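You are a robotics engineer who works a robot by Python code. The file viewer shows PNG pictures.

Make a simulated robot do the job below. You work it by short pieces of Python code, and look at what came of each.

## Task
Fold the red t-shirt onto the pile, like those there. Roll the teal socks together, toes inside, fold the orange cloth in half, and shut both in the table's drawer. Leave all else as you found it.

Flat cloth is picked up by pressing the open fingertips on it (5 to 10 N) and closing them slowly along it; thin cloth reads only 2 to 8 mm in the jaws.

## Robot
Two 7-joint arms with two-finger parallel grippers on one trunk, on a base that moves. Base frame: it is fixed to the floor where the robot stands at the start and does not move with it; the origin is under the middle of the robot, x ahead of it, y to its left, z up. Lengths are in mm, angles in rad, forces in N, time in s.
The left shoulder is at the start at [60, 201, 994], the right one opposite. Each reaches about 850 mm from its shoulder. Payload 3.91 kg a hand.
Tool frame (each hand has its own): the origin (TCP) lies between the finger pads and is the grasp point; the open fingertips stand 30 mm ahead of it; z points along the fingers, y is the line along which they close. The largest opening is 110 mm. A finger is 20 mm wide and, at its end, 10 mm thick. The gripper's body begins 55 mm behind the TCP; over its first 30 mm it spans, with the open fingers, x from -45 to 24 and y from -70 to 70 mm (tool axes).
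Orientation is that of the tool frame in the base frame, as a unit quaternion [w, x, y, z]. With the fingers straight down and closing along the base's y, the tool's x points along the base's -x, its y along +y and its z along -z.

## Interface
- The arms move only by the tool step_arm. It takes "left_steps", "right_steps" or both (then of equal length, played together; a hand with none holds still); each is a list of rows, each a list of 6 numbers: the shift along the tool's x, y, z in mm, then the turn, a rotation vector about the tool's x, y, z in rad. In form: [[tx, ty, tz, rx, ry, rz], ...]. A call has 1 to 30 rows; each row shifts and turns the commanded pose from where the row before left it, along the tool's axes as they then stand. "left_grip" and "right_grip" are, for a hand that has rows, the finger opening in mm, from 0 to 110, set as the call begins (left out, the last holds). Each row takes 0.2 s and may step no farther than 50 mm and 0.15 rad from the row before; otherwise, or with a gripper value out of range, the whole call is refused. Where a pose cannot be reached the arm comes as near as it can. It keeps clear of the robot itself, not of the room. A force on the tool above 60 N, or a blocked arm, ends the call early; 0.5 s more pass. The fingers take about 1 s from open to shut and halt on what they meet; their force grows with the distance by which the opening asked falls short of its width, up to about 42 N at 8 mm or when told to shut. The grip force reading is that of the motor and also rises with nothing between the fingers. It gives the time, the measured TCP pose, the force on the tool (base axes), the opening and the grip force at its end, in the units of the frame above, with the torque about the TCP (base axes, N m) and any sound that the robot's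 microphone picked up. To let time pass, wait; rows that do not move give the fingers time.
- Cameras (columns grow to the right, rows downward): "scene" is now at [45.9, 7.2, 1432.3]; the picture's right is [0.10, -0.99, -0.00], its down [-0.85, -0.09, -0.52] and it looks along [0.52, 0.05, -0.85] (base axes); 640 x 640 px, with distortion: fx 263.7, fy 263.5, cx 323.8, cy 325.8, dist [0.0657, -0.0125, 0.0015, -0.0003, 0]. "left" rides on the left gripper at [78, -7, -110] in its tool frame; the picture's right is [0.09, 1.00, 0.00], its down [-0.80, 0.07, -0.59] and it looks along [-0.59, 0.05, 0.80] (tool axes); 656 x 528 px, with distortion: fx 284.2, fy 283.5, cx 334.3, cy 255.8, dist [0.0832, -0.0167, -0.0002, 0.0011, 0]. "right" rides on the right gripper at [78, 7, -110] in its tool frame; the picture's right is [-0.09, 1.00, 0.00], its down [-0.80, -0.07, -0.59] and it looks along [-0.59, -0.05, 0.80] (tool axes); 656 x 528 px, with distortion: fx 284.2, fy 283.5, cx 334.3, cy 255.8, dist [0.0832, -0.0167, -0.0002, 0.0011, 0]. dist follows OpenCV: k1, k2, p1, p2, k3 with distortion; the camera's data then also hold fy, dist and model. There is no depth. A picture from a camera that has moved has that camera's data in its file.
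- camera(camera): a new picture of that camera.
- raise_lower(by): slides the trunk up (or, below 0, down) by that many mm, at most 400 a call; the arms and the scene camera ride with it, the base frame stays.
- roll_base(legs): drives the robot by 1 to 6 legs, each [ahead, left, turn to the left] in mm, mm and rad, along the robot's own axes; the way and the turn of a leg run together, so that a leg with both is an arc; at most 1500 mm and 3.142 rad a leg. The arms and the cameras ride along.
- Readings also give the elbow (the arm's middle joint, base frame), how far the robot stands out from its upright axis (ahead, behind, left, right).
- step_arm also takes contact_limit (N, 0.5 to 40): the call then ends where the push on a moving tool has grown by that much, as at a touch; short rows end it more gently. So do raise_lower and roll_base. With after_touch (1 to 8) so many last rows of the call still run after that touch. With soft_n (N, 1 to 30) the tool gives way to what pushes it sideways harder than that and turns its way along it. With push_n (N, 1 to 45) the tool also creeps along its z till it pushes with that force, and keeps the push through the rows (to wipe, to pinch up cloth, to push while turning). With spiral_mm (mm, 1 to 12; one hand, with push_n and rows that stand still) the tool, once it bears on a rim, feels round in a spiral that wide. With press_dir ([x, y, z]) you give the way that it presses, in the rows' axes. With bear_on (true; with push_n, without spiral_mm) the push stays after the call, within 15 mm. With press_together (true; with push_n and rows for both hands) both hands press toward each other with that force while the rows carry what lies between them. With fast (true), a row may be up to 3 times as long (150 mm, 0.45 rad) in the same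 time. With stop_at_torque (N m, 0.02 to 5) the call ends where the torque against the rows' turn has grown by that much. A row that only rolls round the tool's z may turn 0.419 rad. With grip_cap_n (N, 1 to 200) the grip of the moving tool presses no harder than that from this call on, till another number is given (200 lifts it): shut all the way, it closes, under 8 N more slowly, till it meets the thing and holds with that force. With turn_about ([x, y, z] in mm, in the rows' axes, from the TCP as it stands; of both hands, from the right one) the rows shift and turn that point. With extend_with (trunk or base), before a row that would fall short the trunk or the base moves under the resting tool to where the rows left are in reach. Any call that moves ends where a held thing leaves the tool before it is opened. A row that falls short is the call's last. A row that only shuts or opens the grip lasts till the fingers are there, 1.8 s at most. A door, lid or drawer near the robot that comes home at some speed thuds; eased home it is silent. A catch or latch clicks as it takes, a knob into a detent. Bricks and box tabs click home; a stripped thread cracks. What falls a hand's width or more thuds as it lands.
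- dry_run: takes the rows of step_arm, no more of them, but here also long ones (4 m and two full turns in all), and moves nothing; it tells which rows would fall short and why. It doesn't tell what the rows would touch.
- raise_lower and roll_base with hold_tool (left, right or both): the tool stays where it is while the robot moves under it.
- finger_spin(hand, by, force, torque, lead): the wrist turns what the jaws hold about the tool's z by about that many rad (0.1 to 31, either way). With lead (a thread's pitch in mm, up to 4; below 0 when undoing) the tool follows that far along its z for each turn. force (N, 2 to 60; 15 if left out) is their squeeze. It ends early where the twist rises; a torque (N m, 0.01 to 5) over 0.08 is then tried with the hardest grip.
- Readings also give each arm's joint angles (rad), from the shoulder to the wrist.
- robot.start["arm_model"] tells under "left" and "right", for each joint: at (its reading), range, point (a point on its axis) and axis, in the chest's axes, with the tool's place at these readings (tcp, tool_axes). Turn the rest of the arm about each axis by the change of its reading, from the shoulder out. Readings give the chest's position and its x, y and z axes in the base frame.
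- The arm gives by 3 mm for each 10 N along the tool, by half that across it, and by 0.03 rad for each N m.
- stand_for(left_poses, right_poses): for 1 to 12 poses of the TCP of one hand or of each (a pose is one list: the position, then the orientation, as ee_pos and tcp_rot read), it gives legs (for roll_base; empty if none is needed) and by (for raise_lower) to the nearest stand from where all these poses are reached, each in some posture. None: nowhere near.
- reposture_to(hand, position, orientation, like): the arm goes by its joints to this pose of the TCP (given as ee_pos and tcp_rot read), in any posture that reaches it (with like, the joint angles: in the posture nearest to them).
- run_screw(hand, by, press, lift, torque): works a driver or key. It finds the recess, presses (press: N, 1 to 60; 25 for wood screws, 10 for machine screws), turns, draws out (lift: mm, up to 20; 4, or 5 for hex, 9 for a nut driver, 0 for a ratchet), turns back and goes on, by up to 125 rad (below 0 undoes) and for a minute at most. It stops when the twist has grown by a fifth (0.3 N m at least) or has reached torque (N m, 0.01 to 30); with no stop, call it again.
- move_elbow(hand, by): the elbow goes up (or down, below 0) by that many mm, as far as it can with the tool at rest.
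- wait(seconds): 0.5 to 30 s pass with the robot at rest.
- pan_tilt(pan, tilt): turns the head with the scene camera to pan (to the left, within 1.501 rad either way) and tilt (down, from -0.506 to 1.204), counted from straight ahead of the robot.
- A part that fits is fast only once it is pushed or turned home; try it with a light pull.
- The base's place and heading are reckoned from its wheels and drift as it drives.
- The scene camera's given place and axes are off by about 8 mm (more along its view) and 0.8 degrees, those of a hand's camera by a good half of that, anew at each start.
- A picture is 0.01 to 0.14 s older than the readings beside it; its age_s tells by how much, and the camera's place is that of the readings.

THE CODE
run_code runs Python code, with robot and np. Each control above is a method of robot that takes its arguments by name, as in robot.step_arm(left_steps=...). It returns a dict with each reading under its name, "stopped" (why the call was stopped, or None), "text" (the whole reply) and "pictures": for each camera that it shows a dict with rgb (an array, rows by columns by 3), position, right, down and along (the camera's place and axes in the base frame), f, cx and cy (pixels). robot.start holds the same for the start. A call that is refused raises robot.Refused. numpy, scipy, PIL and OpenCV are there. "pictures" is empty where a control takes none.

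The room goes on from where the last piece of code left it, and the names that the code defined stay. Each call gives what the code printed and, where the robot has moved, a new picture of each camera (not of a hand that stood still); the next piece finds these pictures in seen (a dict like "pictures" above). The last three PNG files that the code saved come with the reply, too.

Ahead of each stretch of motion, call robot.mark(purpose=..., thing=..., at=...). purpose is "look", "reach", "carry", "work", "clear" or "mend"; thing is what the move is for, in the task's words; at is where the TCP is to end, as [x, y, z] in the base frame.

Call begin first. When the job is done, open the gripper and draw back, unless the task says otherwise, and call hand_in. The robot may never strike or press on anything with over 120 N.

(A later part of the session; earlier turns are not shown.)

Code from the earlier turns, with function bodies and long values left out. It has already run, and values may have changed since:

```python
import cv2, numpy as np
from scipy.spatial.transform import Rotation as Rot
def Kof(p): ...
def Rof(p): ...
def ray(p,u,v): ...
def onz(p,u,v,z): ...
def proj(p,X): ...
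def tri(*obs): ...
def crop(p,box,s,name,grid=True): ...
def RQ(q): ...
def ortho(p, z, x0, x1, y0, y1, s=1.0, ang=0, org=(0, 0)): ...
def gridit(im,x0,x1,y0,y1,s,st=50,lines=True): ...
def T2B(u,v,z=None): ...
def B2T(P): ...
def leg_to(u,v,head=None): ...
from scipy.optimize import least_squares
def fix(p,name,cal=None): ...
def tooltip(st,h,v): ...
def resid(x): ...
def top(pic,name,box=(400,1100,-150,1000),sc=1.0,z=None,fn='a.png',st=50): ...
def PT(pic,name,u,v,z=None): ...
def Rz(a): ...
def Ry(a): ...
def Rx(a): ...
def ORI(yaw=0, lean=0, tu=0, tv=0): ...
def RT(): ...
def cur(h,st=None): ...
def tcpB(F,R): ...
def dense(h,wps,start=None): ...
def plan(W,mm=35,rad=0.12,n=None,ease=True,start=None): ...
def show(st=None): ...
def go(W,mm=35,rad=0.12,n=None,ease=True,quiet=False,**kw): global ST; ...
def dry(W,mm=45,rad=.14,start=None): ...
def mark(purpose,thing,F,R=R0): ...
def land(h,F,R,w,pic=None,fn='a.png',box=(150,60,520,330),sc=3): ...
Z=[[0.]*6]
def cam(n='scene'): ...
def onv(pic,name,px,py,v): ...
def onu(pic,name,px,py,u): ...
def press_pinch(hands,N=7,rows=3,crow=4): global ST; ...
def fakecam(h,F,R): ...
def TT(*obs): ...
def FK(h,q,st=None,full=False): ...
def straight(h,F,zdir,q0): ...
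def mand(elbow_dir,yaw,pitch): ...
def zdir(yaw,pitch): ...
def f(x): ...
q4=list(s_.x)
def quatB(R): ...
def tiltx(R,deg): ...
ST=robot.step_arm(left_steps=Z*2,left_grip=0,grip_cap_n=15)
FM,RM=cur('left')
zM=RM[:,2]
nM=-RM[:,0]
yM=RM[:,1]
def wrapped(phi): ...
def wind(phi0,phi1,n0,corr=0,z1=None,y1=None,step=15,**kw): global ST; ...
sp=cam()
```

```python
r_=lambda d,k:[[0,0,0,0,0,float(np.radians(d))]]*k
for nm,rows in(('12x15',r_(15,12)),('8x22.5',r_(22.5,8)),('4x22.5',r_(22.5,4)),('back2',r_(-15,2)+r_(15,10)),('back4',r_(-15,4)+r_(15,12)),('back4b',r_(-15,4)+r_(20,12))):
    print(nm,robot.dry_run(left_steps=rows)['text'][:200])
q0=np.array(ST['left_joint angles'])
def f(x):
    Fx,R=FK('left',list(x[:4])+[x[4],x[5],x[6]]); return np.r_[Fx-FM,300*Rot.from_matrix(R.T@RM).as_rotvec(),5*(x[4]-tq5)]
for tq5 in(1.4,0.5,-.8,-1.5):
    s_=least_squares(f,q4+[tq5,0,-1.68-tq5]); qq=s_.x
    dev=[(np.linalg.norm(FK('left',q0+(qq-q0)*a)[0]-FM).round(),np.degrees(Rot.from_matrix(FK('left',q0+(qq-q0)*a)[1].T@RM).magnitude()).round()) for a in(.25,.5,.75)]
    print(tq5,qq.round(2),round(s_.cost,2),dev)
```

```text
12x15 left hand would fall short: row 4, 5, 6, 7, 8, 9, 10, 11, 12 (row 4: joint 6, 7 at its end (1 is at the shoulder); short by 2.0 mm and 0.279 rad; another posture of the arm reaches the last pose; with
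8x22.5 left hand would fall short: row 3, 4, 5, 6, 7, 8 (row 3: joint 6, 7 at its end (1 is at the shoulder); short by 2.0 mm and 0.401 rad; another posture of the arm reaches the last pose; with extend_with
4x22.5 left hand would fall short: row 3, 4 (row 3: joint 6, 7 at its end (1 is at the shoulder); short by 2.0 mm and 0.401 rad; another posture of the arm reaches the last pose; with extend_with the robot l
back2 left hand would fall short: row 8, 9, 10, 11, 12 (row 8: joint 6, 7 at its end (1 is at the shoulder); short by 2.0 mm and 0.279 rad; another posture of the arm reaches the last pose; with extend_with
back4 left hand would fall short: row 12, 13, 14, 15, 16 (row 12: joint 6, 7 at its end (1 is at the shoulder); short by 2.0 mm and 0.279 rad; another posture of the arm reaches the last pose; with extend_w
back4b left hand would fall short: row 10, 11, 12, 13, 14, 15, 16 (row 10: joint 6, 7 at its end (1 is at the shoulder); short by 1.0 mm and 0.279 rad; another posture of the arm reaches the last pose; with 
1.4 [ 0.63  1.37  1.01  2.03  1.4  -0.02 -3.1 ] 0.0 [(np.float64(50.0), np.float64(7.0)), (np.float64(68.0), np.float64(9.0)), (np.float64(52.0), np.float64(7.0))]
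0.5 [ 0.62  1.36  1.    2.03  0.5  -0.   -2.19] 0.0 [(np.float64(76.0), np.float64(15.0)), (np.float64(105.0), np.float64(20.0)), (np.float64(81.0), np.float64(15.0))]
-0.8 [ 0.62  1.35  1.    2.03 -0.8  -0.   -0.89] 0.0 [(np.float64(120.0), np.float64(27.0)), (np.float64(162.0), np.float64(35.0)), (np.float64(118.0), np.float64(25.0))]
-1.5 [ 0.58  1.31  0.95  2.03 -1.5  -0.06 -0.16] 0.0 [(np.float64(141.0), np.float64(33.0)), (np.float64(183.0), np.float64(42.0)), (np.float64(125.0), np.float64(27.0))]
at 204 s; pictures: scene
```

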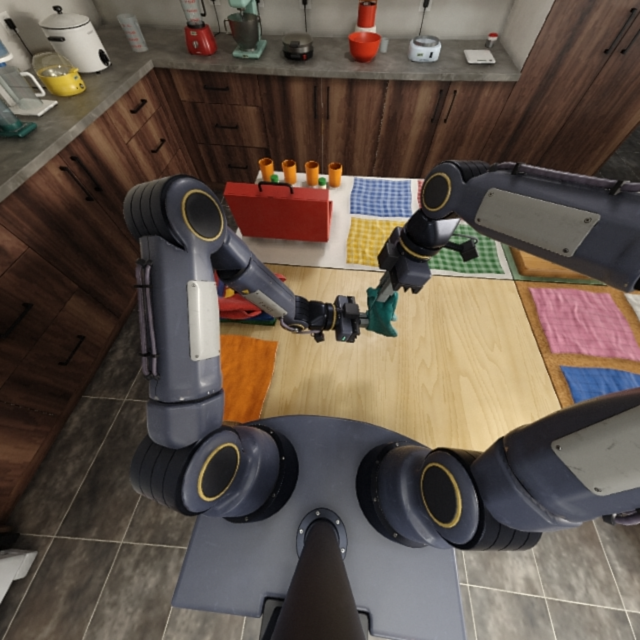

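```python
mark("mend","teal socks",FM,RM)
wind(360,330,None,corr=-2,step=-15)
print(B2T(ST['left_elbow']))
ST=robot.move_elbow(hand='left',by=float(1143-ST['left_elbow'][2])); show(); print(B2T(ST['left_elbow']))
```

```text
every row is in reach
left tip [ 720.1  387.3 1000.3] z [ 0.17 -0.95 -0.26] y [ 0.83  0.28 -0.48] w 4.1 gf 17.8 F [-0.2  0.1  1.1] q [-0.12  0.93  0.08  2.04  1.82  0.85 -2.49]
right tip [ 694.6  424.5 1147.4] z [-0.03  0.26 -0.97] y [-0.99 -0.14 -0.  ] w 6.3 gf 20.8 F [ 0.2 -0.3 -1.5] q [-0.07  0.26  0.39  1.74 -0.18  1.23 -1.18]
t 204.5 stopped None base [296.853 500.904  -0.396] trunk [-584.0, 6.0]
["left joints allow a turn about the tool's z of: [0.524, -6.283]", "right joints allow a turn about the tool's z of: [4.363, -1.92]"]
right n,y,z [131.8 -19.  -77.8]
[ 627.15   741.868 1341.   ]
left tip [ 720.7  387.5 1000.1] z [ 0.16 -0.95 -0.26] y [ 0.83  0.28 -0.48] w 4.1 gf 17.5 F [-0.2  0.   1.2] q [ 0.61  1.34  0.99  2.03  1.57  0.01 -2.74]
right tip [ 694.9  425.  1147.3] z [-0.03  0.25 -0.97] y [-0.99 -0.13 -0.01] w 6.3 gf 21.0 F [ 0.2 -0.2 -1.5] q [-0.07  0.26  0.39  1.74 -0.18  1.22 -1.18]
t 206.4 stopped None base [296.853 500.904  -0.396] trunk [-584.0, 6.0]
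[ 629.15   907.171 1147.   ]
at 206 s; pictures: scene, right, left
```

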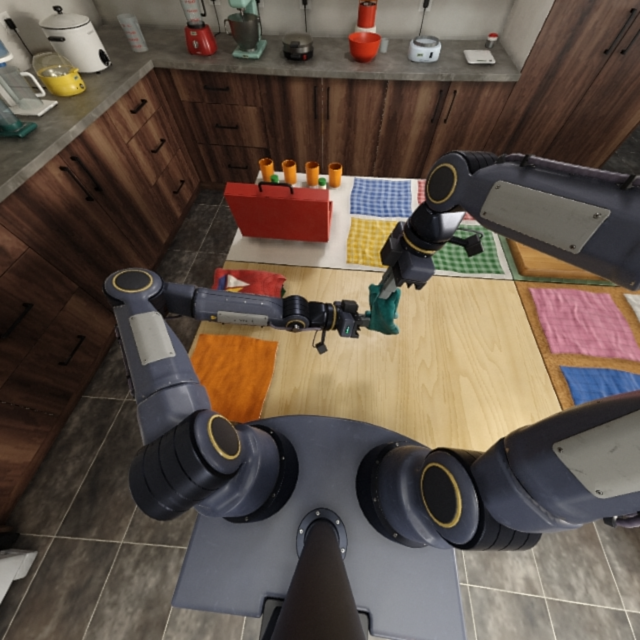

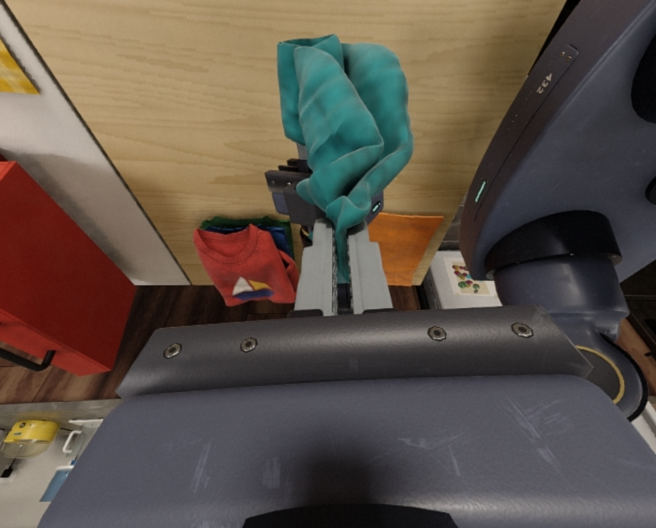

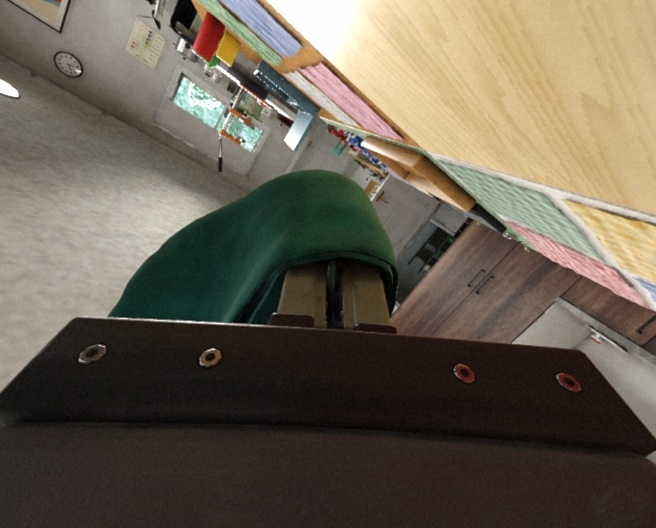

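```python
q=list(ST['left_joint angles']); like=q[:4]+[-1.57,-q[5],q[4]+q[6]+1.57]; print(like, FK('left',like)[0])
try:
    ST=robot.reposture_to(hand='left',position=list(ST['left_ee_pos']),orientation=list(ST['left_tcp_rot']),like=[float(x) for x in like]); show()
except robot.Refused as e: print('refused',e)
```

```text
[0.607, 1.344, 0.988, 2.032, -1.57, -0.012, 0.4029999999999998] [ 718.826  387.2   1001.066]
left tip [ 721.1  387.9 1000.5] z [ 0.17 -0.95 -0.26] y [ 0.83  0.28 -0.48] w 4.1 gf 18.1 F [-0.   0.3  0.5] q [ 0.56  1.28  0.92  2.03 -1.57 -0.09  0.45]
right tip [ 694.8  424.9 1147.4] z [-0.03  0.26 -0.97] y [-0.99 -0.14 -0.  ] w 6.3 gf 20.5 F [ 0.3  0.  -0.9] q [-0.07  0.26  0.39  1.74 -0.18  1.22 -1.18]
t 211.0 stopped None base [296.853 500.904  -0.396] trunk [-584.0, 6.0]
at 211 s; pictures: scene
```

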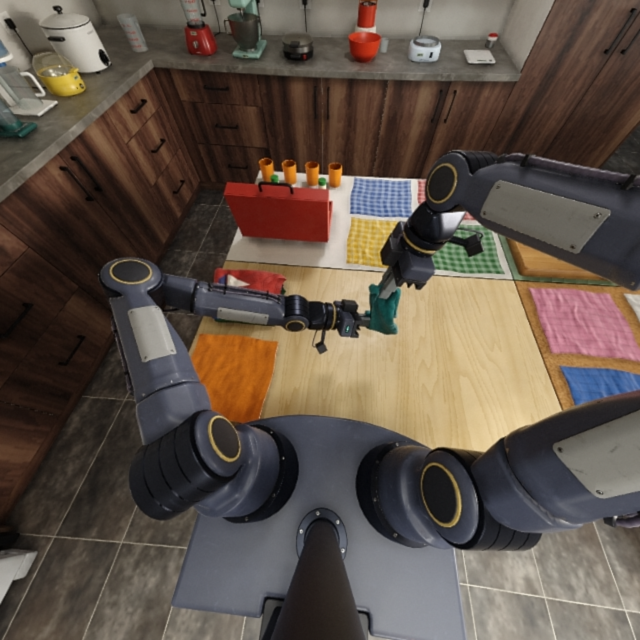

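```python
mark("work","teal socks",FM,RM)
wind(330,450,None,corr=6,z1=-58,y1=-16,step=15)
sp=cam(); crop(sp,(330,240,450,360),8,'a.png')
```

```text
every row is in reach
left tip [721.  387.7 999.9] z [ 0.16 -0.95 -0.26] y [ 0.04 -0.25  0.97] w 4.1 gf 17.3 F [0.1 0.2 0.8] q [ 0.39  1.11  0.69  2.03 -1.48 -0.35 -1.6 ]
right tip [ 698.2  417.2 1098.3] z [-0.03  0.26 -0.97] y [-0.99 -0.14 -0.  ] w 6.3 gf 21.2 F [ 0.4 -0.1 -0.5] q [-0.03  0.32  0.36  1.84 -0.21  1.08 -1.22]
t 213.0 stopped None base [296.853 500.904  -0.396] trunk [-584.0, 6.0]
["left joints allow a turn about the tool's z of: [1.396, -6.283]", "right joints allow a turn about the tool's z of: [5.411, -2.618]"]
right n,y,z [ 86.4 -16.5 -57.6]
at 214 s; pictures: scene, right, left, a.png
```

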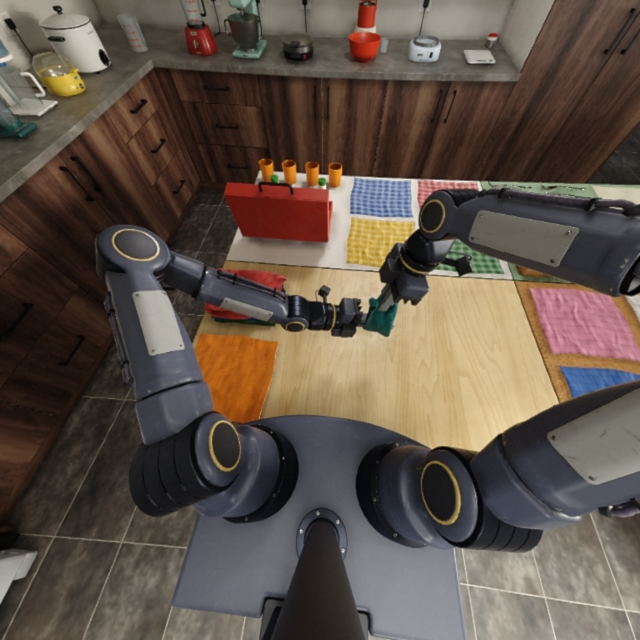

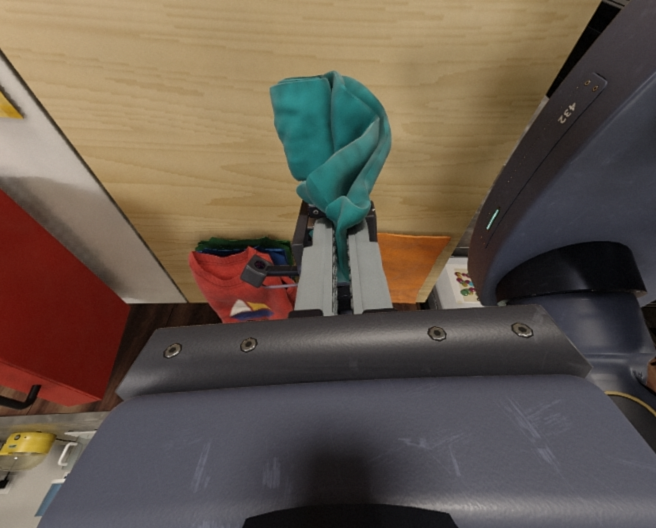

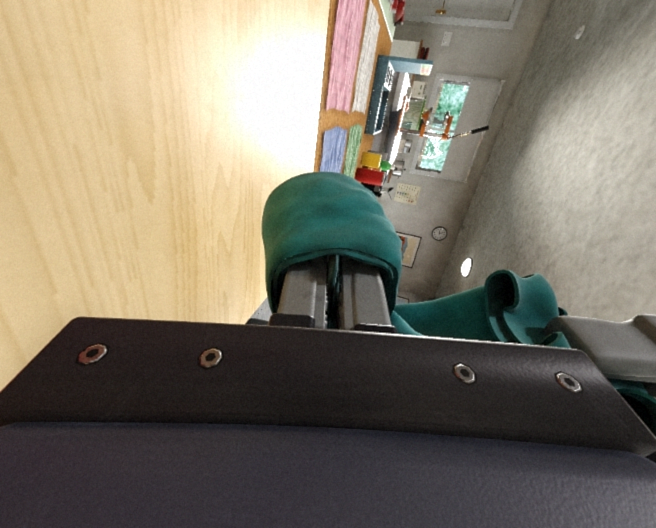

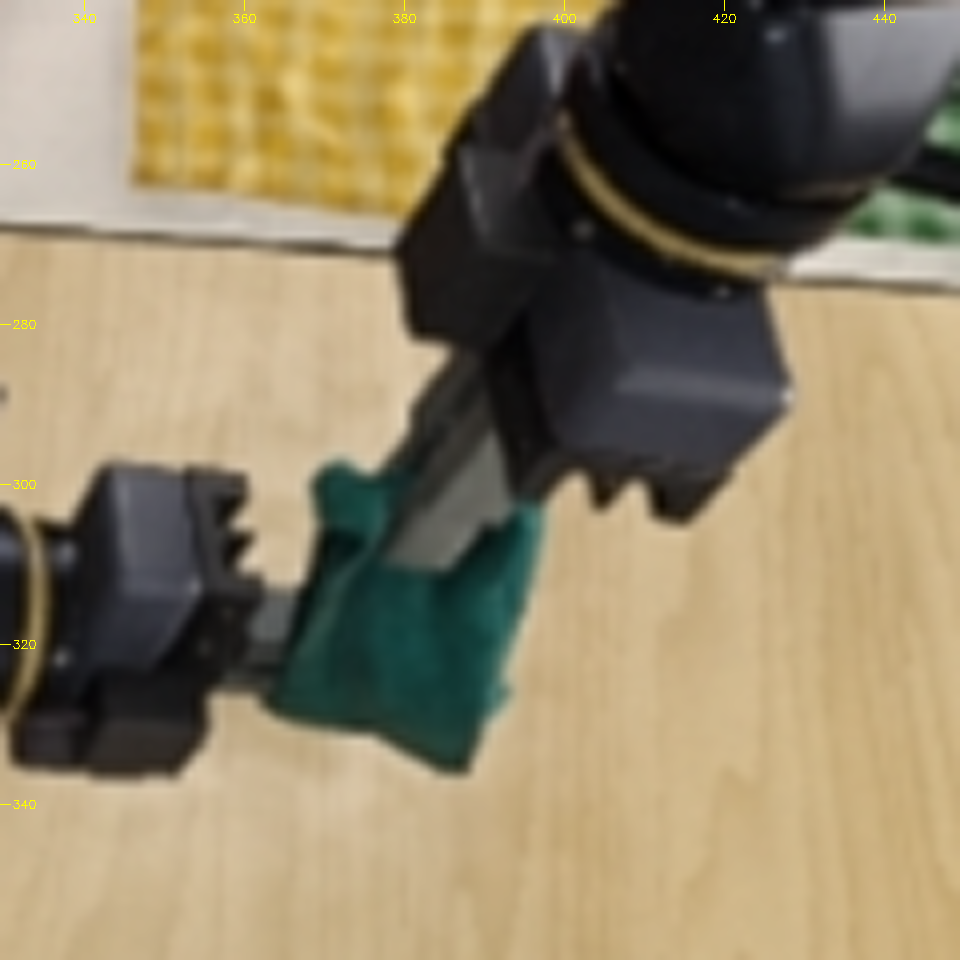

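```python
print(cur('left'),cur('right'))
from PIL import Image
ps={n:cam(n) for n in ['scene','left','right']}
for n,p in ps.items():
    Image.fromarray(p['rgb']).resize((p['rgb'].shape[1]*3//2,p['rgb'].shape[0]*3//2)).save(f'/tmp/{n}_now.png')
```

```text
(array([721.02 , 387.677, 999.894]), array([[ 0.986,  0.043,  0.164],
       [ 0.17 , -0.253, -0.952],
       [ 0.001,  0.966, -0.257]])) (array([ 698.219,  417.248, 1098.314]), array([[ 0.132, -0.991, -0.031],
       [-0.957, -0.135,  0.256],
       [-0.258, -0.004, -0.966]]))
at 214 s; pictures: scene_now.png, left_now.png, right_now.png
```

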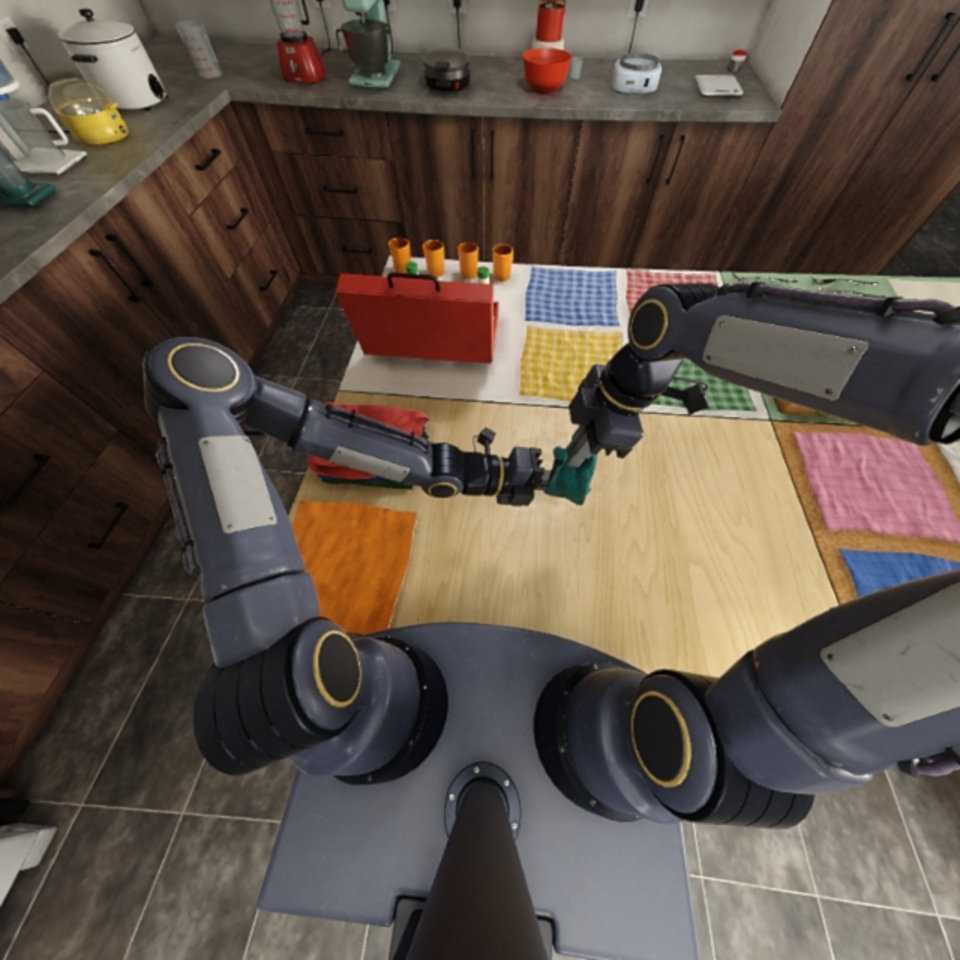

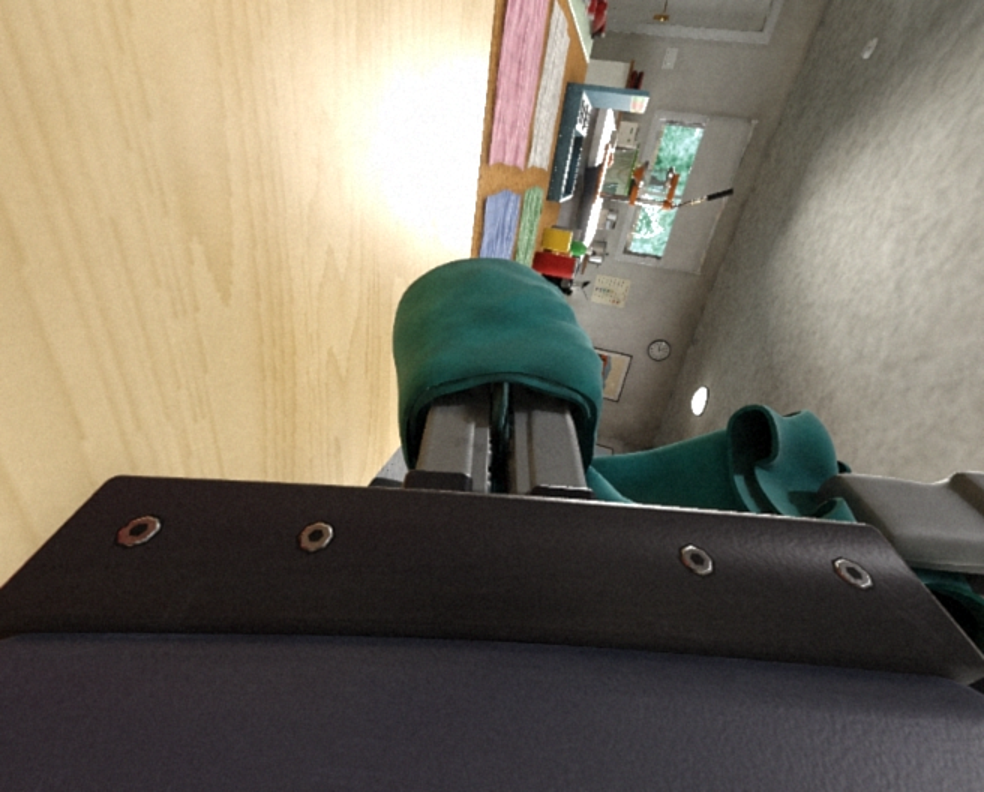

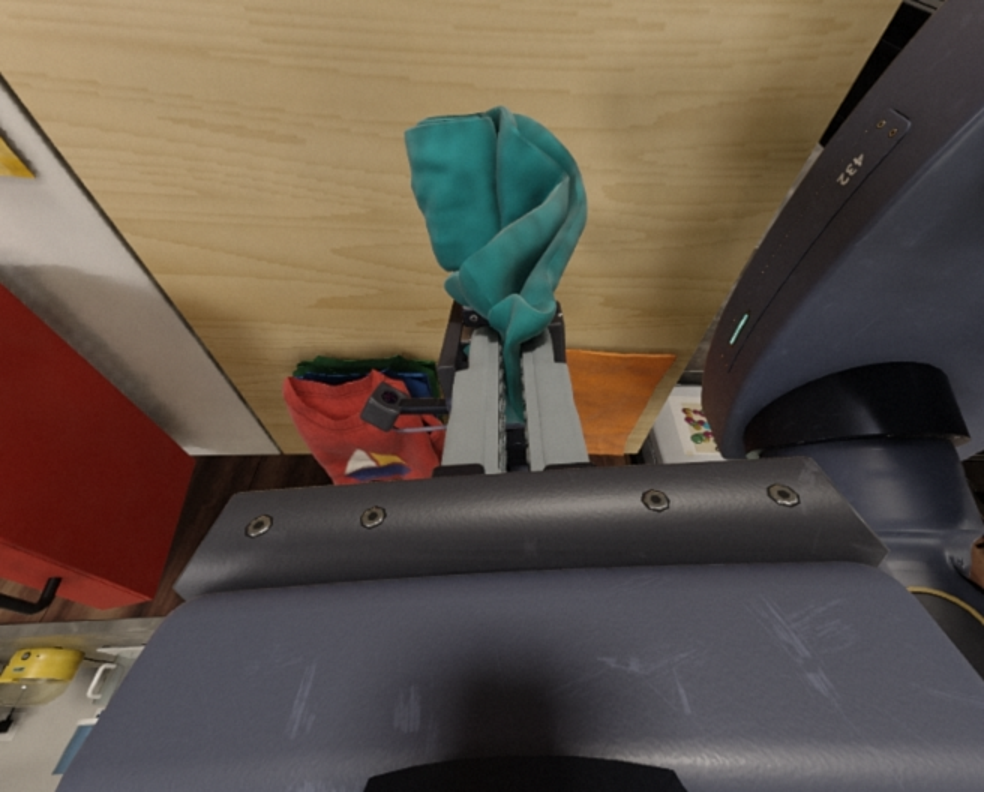

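```python
def MP(n,y,z): return FM+nM*n+yM*y+zM*z
# overlay mandrel axis in right picture
p=fix(ps['right'],'right'); sc=4; box=(230,40,430,260)
im=cv2.resize(p['rgb'],None,fx=sc,fy=sc,interpolation=cv2.INTER_CUBIC)
for z in (20,0,-20,-40,-60):
    pts=[T2B(*MP(22*np.sin(a),22*np.cos(a),z)) for a in np.linspace(0,np.pi,13)]
    cv2.polylines(im,[((proj(p,pts)+.5)*sc).astype(np.int32)],False,(255,0,0) if z==0 else (255,255,0),1)
Image.fromarray(im[box[1]*sc:box[3]*sc,box[0]*sc:box[2]*sc]).save('a.png')
crop(ps['left'],(230,140,656,420),2.5,'b.png')
crop(ps['scene'],(330,260,440,360),8,'c.png')
W={'right':[(MP(82,0,-54),ORI(98,15,-4)),(MP(63,31,-44),ORI(98,15,-14)),(MP(37,46,-36),ORI(98,15,-24)),(MP(14,48,-32),ORI(98,15,-32))]}
dry(W)
print(ST['left_elbow'] if 'left_elbow' in ST else [k for k in ST.keys()])
```

```text
6 every row is in reach
[921.0, 553.0, 1241.0]
at 214 s; pictures: scene, a.png, b.png, c.png
```

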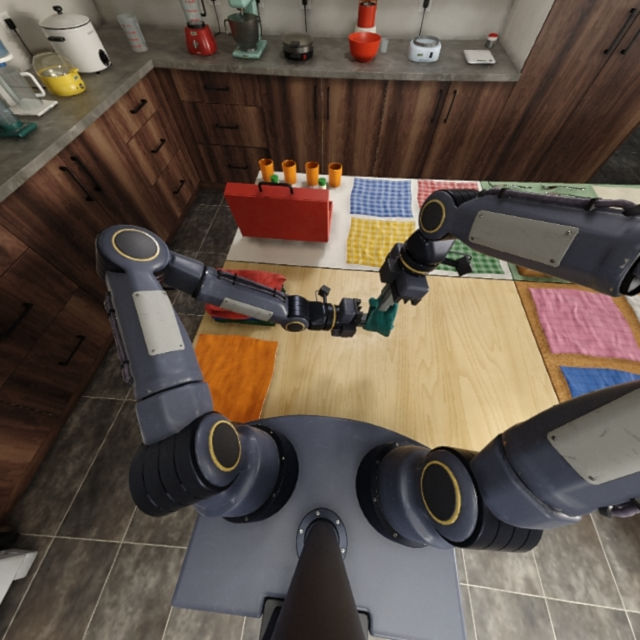

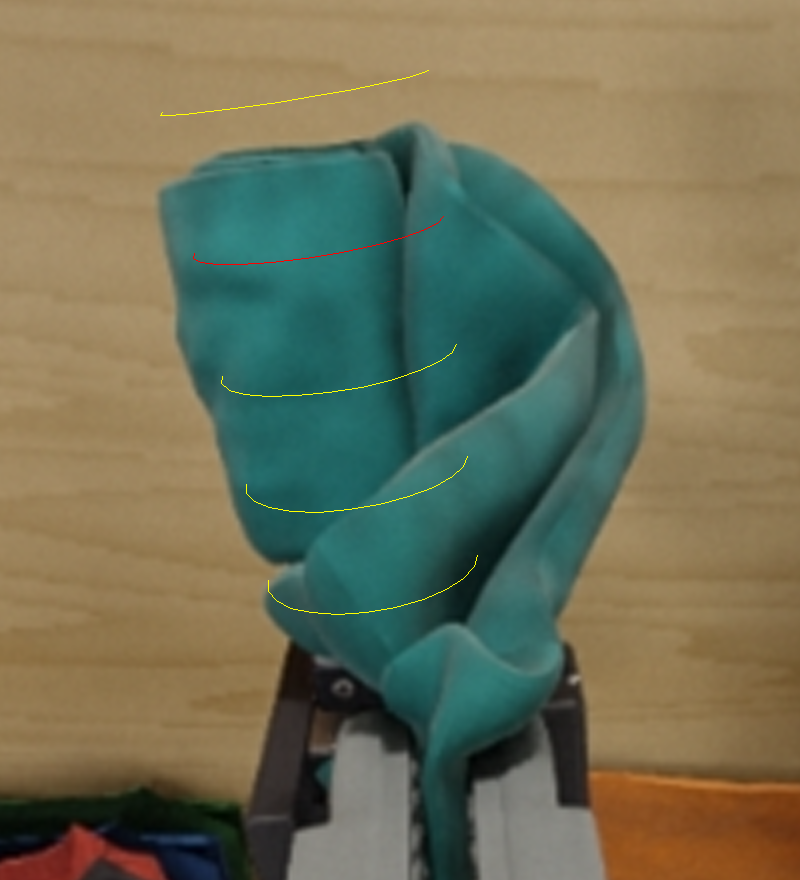

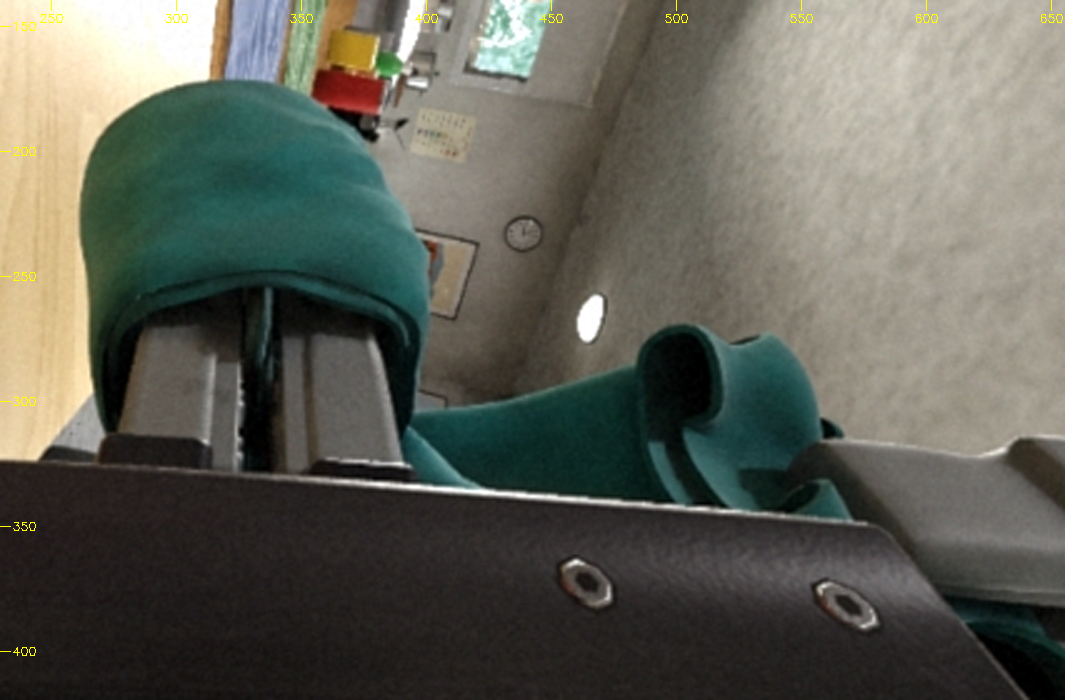

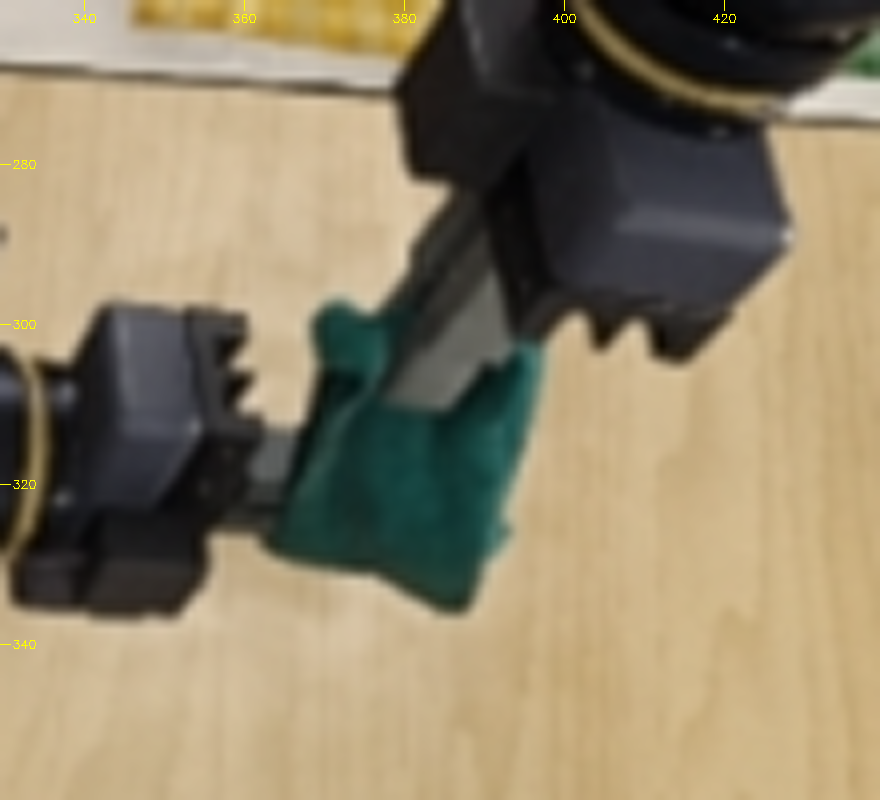

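```python
mark('work','teal socks',*W['right'][-1])
go(W,mm=18,rad=0.08)
```

```text
left tip [721.2 387.8 999.7] z [ 0.17 -0.95 -0.26] y [ 0.05 -0.25  0.97] w 4.1 gf 18.0 F [0.9 0.1 0.4] q [ 0.39  1.11  0.69  2.03 -1.48 -0.35 -1.59]
right tip [ 762.4  423.3 1021.4] z [-0.54  0.25 -0.8 ] y [-0.84 -0.14  0.53] w 6.3 gf 20.5 F [-0.6 -0.  -0.1] q [-0.    0.93  0.29  1.2  -0.14  1.61 -1.25]
t 215.9 stopped None base [296.853 500.904  -0.396] trunk [-584.0, 6.0]
["right joints allow a turn about the tool's z of: [5.061, -2.269]"]
at 216 s; pictures: scene, right
```

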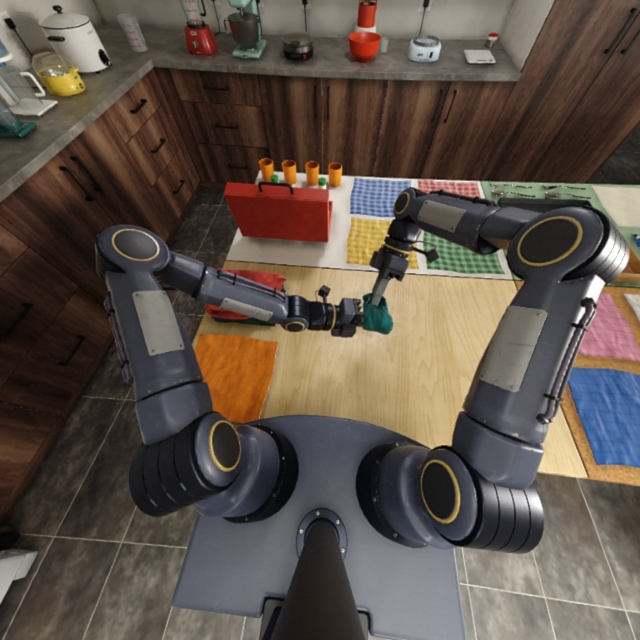

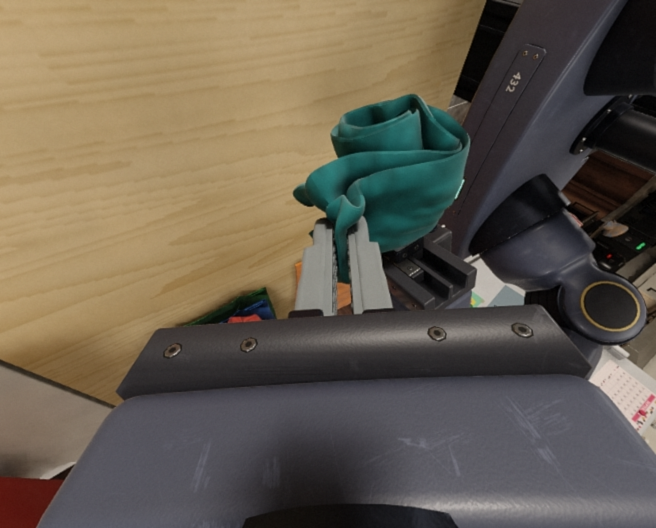

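```python
pr=seen['right']; pl_=cam('left')
crop(pr,(270,70,500,300),4,'a.png')
crop(pl_,(150,60,560,380),2.5,'b.png')
crop(seen['scene'],(330,260,440,360),8,'c.png')
```

```text
at 216 s; pictures: a.png, b.png, c.png
```

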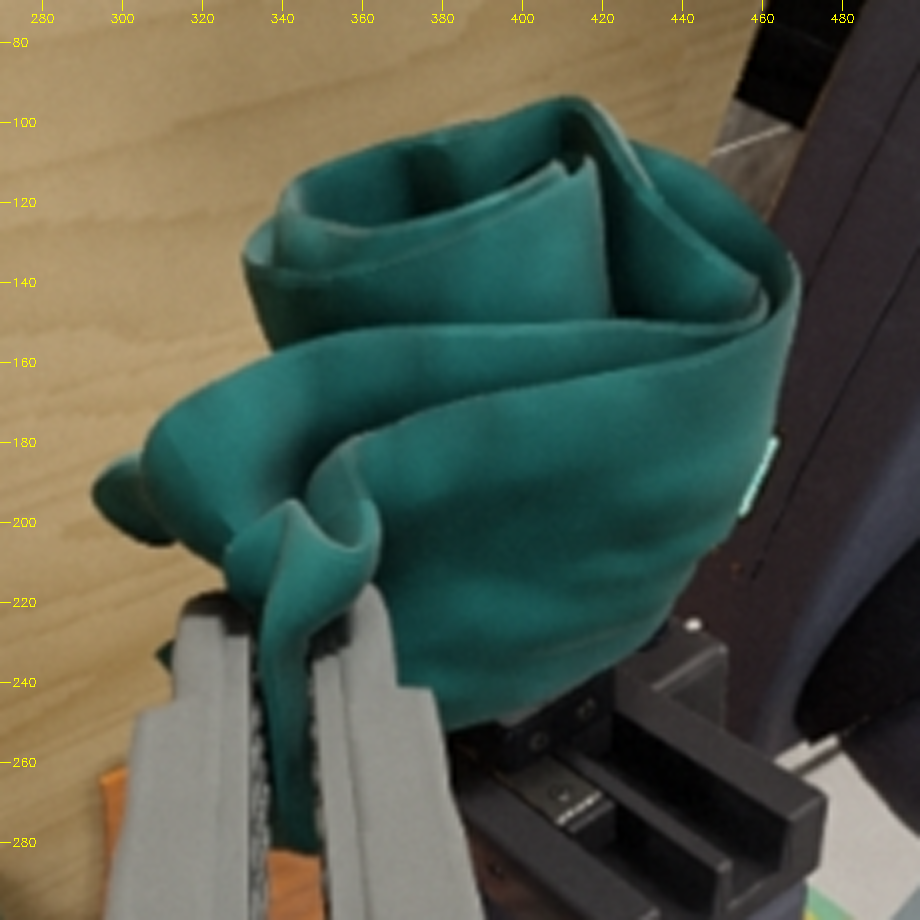

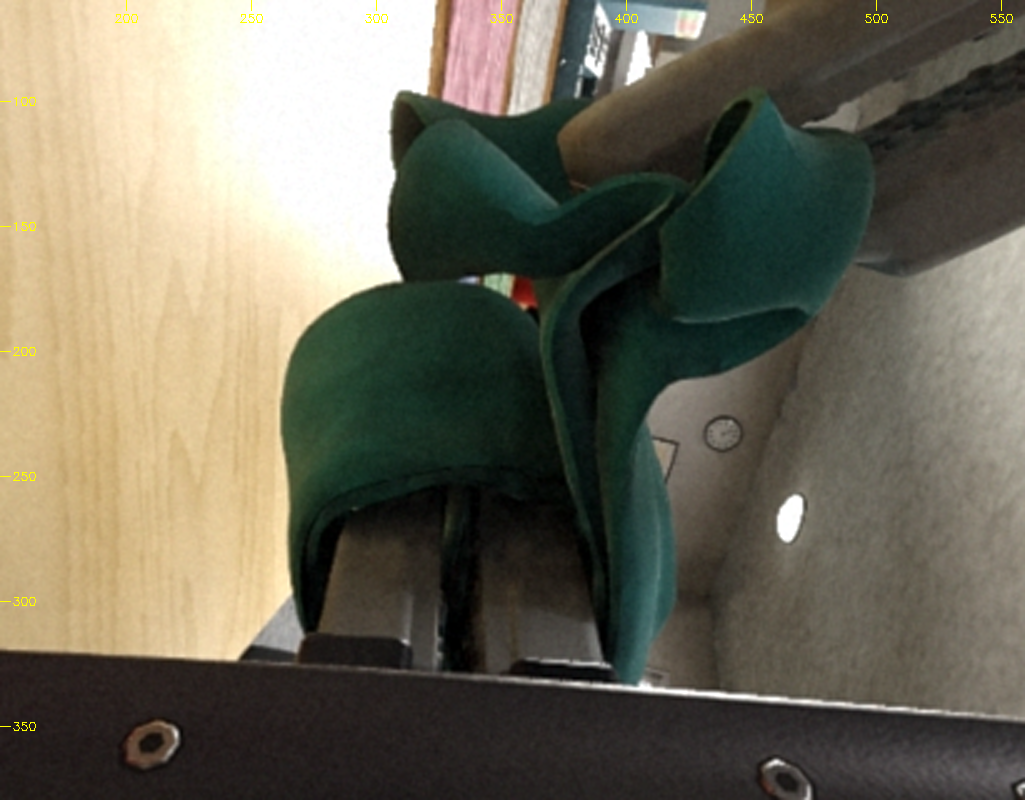

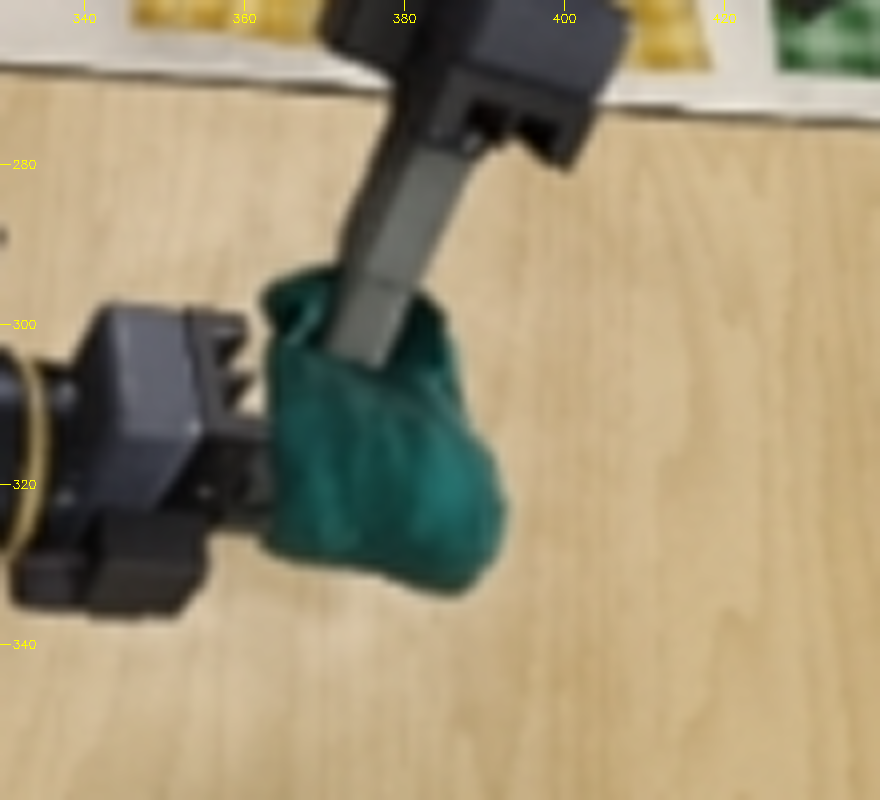

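```python
W1={'right':[(MP(-4,43,-29),ORI(98,15,-42))]}
W2={'right':[(MP(-4,62,-27),ORI(98,15,-42)),(MP(14,92,-15),ORI(98,15,-38))]}
dry({'right':W1['right']+W2['right']})
mark('work','teal socks',*W1['right'][-1])
go(W1,mm=14,rad=0.08)
mark('clear','teal socks',*W2['right'][-1])
ST=robot.step_arm(right_steps=Z*2,right_grip=28)
go(W2,mm=14,rad=0.08)
pl_=cam('left')
crop(pl_,(130,60,540,380),2.5,'b.png')
```

```text
4 every row is in reach
left tip [721.3 387.7 999.3] z [ 0.16 -0.95 -0.26] y [ 0.05 -0.25  0.97] w 4.1 gf 17.4 F [1.4 0.4 0.5] q [ 0.39  1.11  0.69  2.03 -1.48 -0.35 -1.59]
right tip [ 757.4  423.4 1003.8] z [-0.67  0.26 -0.69] y [-0.73 -0.14  0.66] w 6.3 gf 20.2 F [-1.  -0.1  1.6] q [ 0.02  1.06  0.28  1.08 -0.09  1.75 -1.24]
t 217.2 stopped None base [296.853 500.904  -0.396] trunk [-584.0, 6.0]
["right joints allow a turn about the tool's z of: [4.887, -2.269]"]
left tip [721.2 387.8 999.9] z [ 0.17 -0.95 -0.26] y [ 0.05 -0.25  0.97] w 4.1 gf 17.2 F [-0.   0.1  0.6] q [ 0.39  1.11  0.69  2.03 -1.48 -0.35 -1.6 ]
right tip [ 808.4  414.1 1017.7] z [-0.62  0.26 -0.74] y [-0.78 -0.14  0.61] w 28.1 gf 0.1 F [ 0.6  0.1 -0.8] q [-0.01  1.14  0.27  0.82 -0.13  1.87 -1.28]
t 224.2 stopped None base [296.853 500.904  -0.396] trunk [-584.0, 6.0]
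["right joints allow a turn about the tool's z of: [4.712, -1.92]"]
at 225 s; pictures: scene, right, b.png
```

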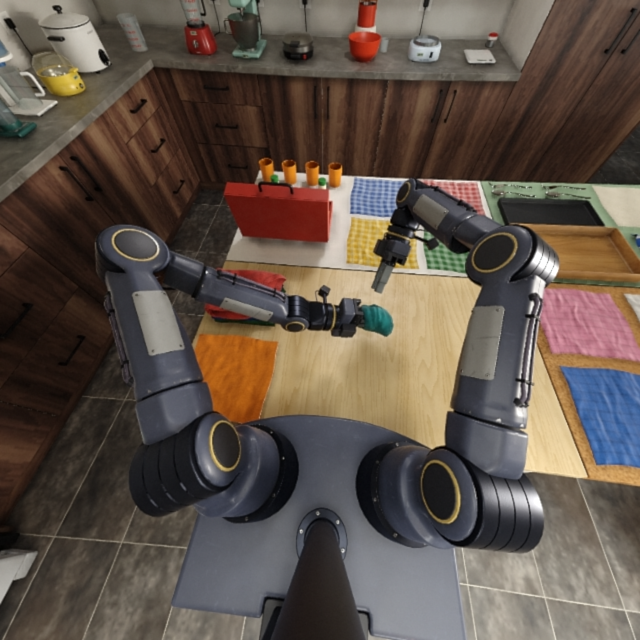

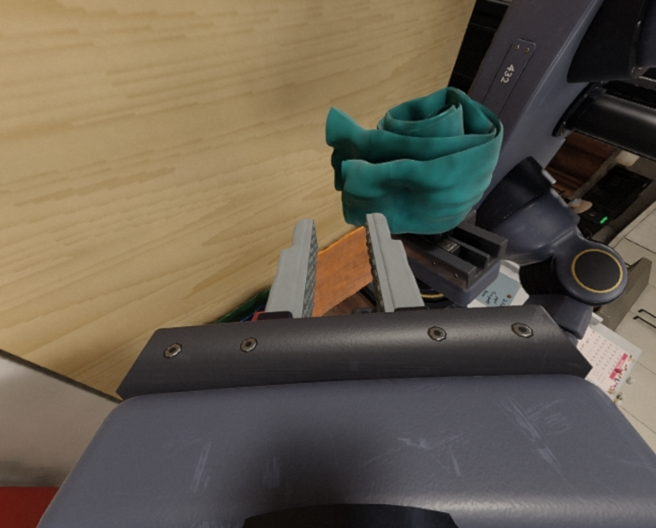

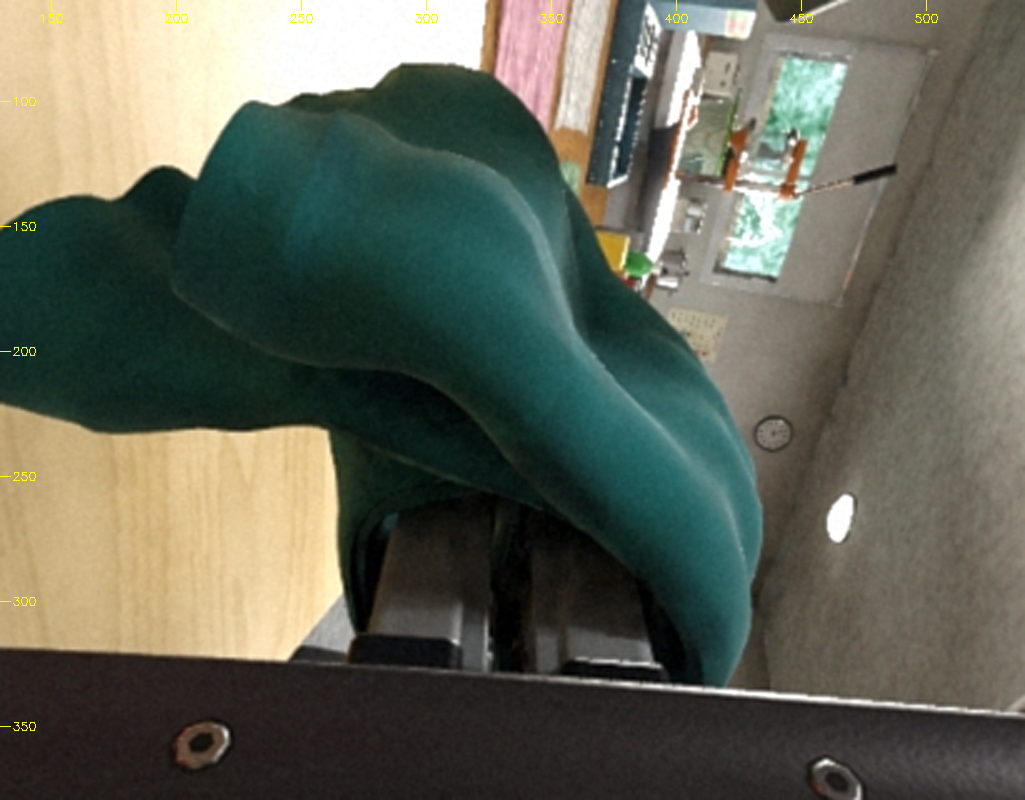

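```python
pr=seen['right']
crop(pr,(300,60,530,260),4,'a.png')
crop(pl_,(0,0,656,400),1.6,'b.png')
def MC(P): a=np.array(P)-FM; return np.round([a@nM,a@yM,a@zM],1)
def on_plane(pic,name,px,py,P0,nrm):
    A=PT(pic,name,px,py,z=900); B=PT(pic,name,px,py,z=950); d=B-A
    return A+d*((P0-A)@nrm)/(d@nrm)
```

```text
at 225 s; pictures: a.png, b.png
```

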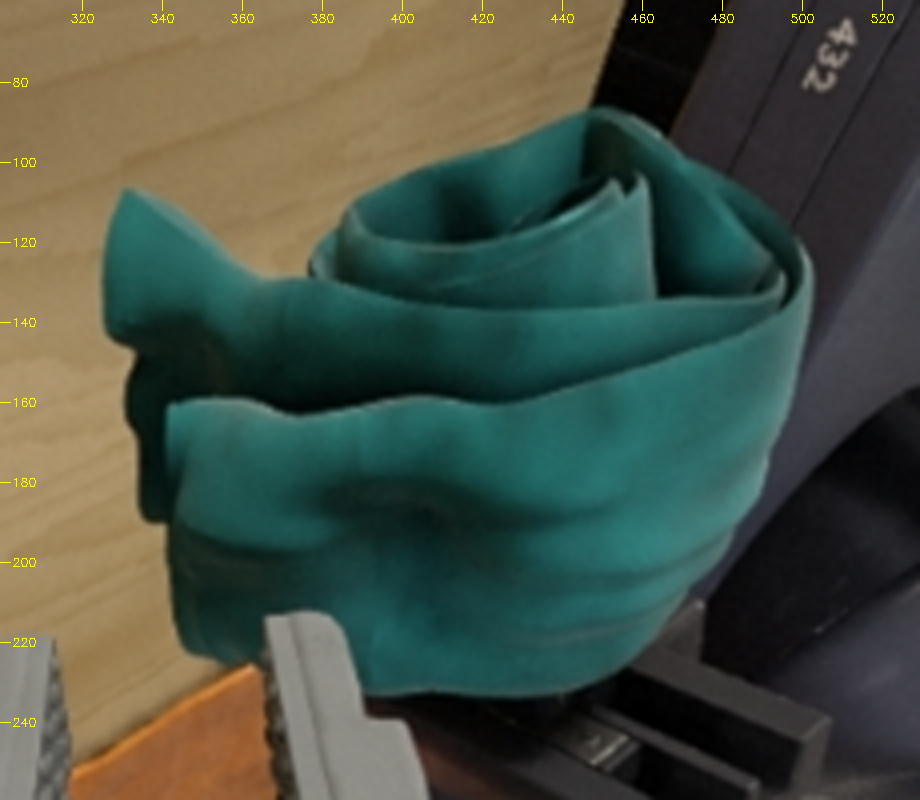

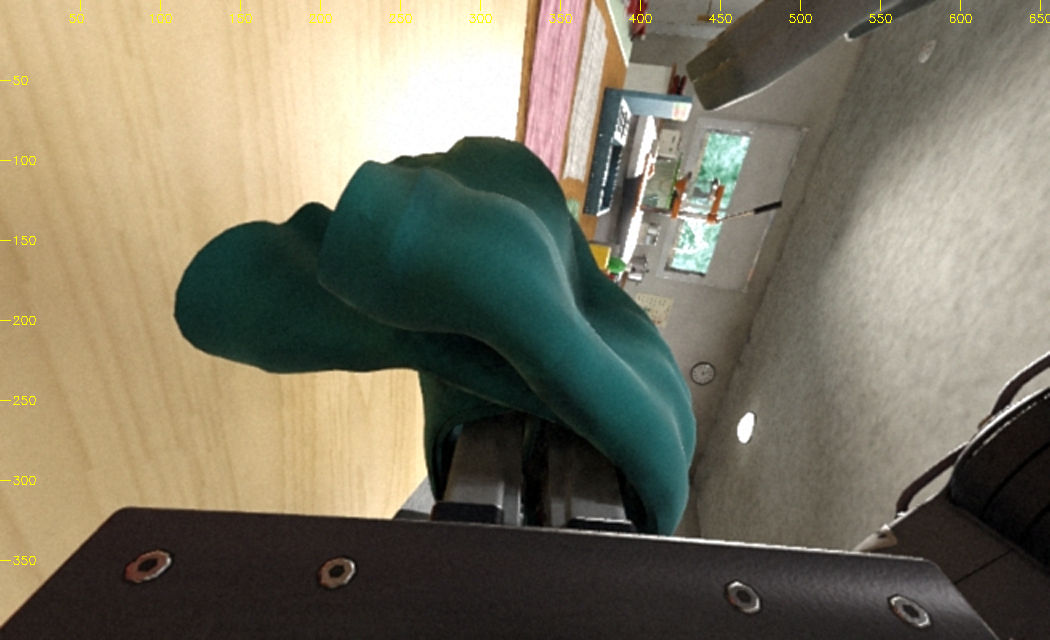

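```python
for a,b in [((200,175),(346,222)),((112,190),(336,189)),((231,101),(342,161)),((195,127),(331,108))]:
    X,e=TT((pl_,'left',*a),(pr,'right',*b)); print(X,e,MC(X))
# left alone, on planes y=const
for px in [(200,175),(110,190),(231,101),(160,139)]:
    print(px,[MC(on_plane(pl_,'left',*px,FM+yM*y,yM)) for y in (25,35,42)])
for px in [(449,87),(459,103),(502,130),(377,127),(420,233),(331,108),(342,161)]:
    print(px,[MC(on_plane(pr,'right',*px,FM+zM*z,zM)) for z in (20,10,0,-10)])
```

```text
[759.  464.7 978.9] [5.3, 5.3] [-38.1  52.  -61.6]
[745.5 456.7 946.2] [4.0, 4.0] [-68.3  37.4 -47.9]
[766.  414.2 962.7] [3.8, 3.8] [-40.6  50.1  -8.2]
[751.9 392.9 931.3] [3.7, 3.7] [-66.2  32.5  17.7]
(200, 175) [array([-57.9,  25. , -10.4]), array([-47.8,  35. , -33.4]), array([-40.7,  42. , -49.4])]
(110, 190) [array([-79.5,  25. , -31.5]), array([-65.1,  35. , -50.2]), array([-55.1,  42. , -63.4])]
(231, 101) [array([-88.1,  25. , 142.7]), array([-72. ,  35. ,  89.4]), array([-60.8,  42. ,  52. ])]
(160, 139) [array([-90.7,  25. ,  27.6]), array([-74.1,  35. ,  -2.8]), array([-62.5,  42. , -24.2])]
(449, 87) [array([  4.6, -11.2,  20. ]), array([-12.9, -33.7,  10. ]), array([-30.4, -56.2,   0. ]), array([-47.9, -78.7, -10. ])]
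(459, 103) [array([24.2,  5.3, 20. ]), array([  9.4, -14.8,  10. ]), array([ -5.3, -35. ,   0. ]), array([-20.1, -55.1, -10. ])]
(502, 130) [array([59.7, 23.5, 20. ]), array([50.,  6., 10.]), array([ 40.2, -11.5,   0. ]), array([ 30.5, -29.1, -10. ])]
(377, 127) [array([-1.2, 41.5, 20. ]), array([-19.6,  26.4,  10. ]), array([-38. ,  11.3,   0. ]), array([-56.4,  -3.9, -10. ])]
(420, 233) [array([76.4, 93.4, 20. ]), array([69. , 85.6, 10. ]), array([61.6, 77.9, -0. ]), array([ 54.2,  70.1, -10. ])]
(331, 108) [array([-58.2,  33.1,  20. ]), array([-84.5,  16.9,  10. ]), array([-110.9,    0.7,    0. ]), array([-137.2,  -15.6,  -10. ])]
(342, 161) [array([ 9.1, 75.8, 20. ]), array([-7.8, 65.5, 10. ]), array([-24.7,  55.2,  -0. ]), array([-41.6,  45. , -10. ])]
at 225 s; pictures: none, as the robot has not moved
```

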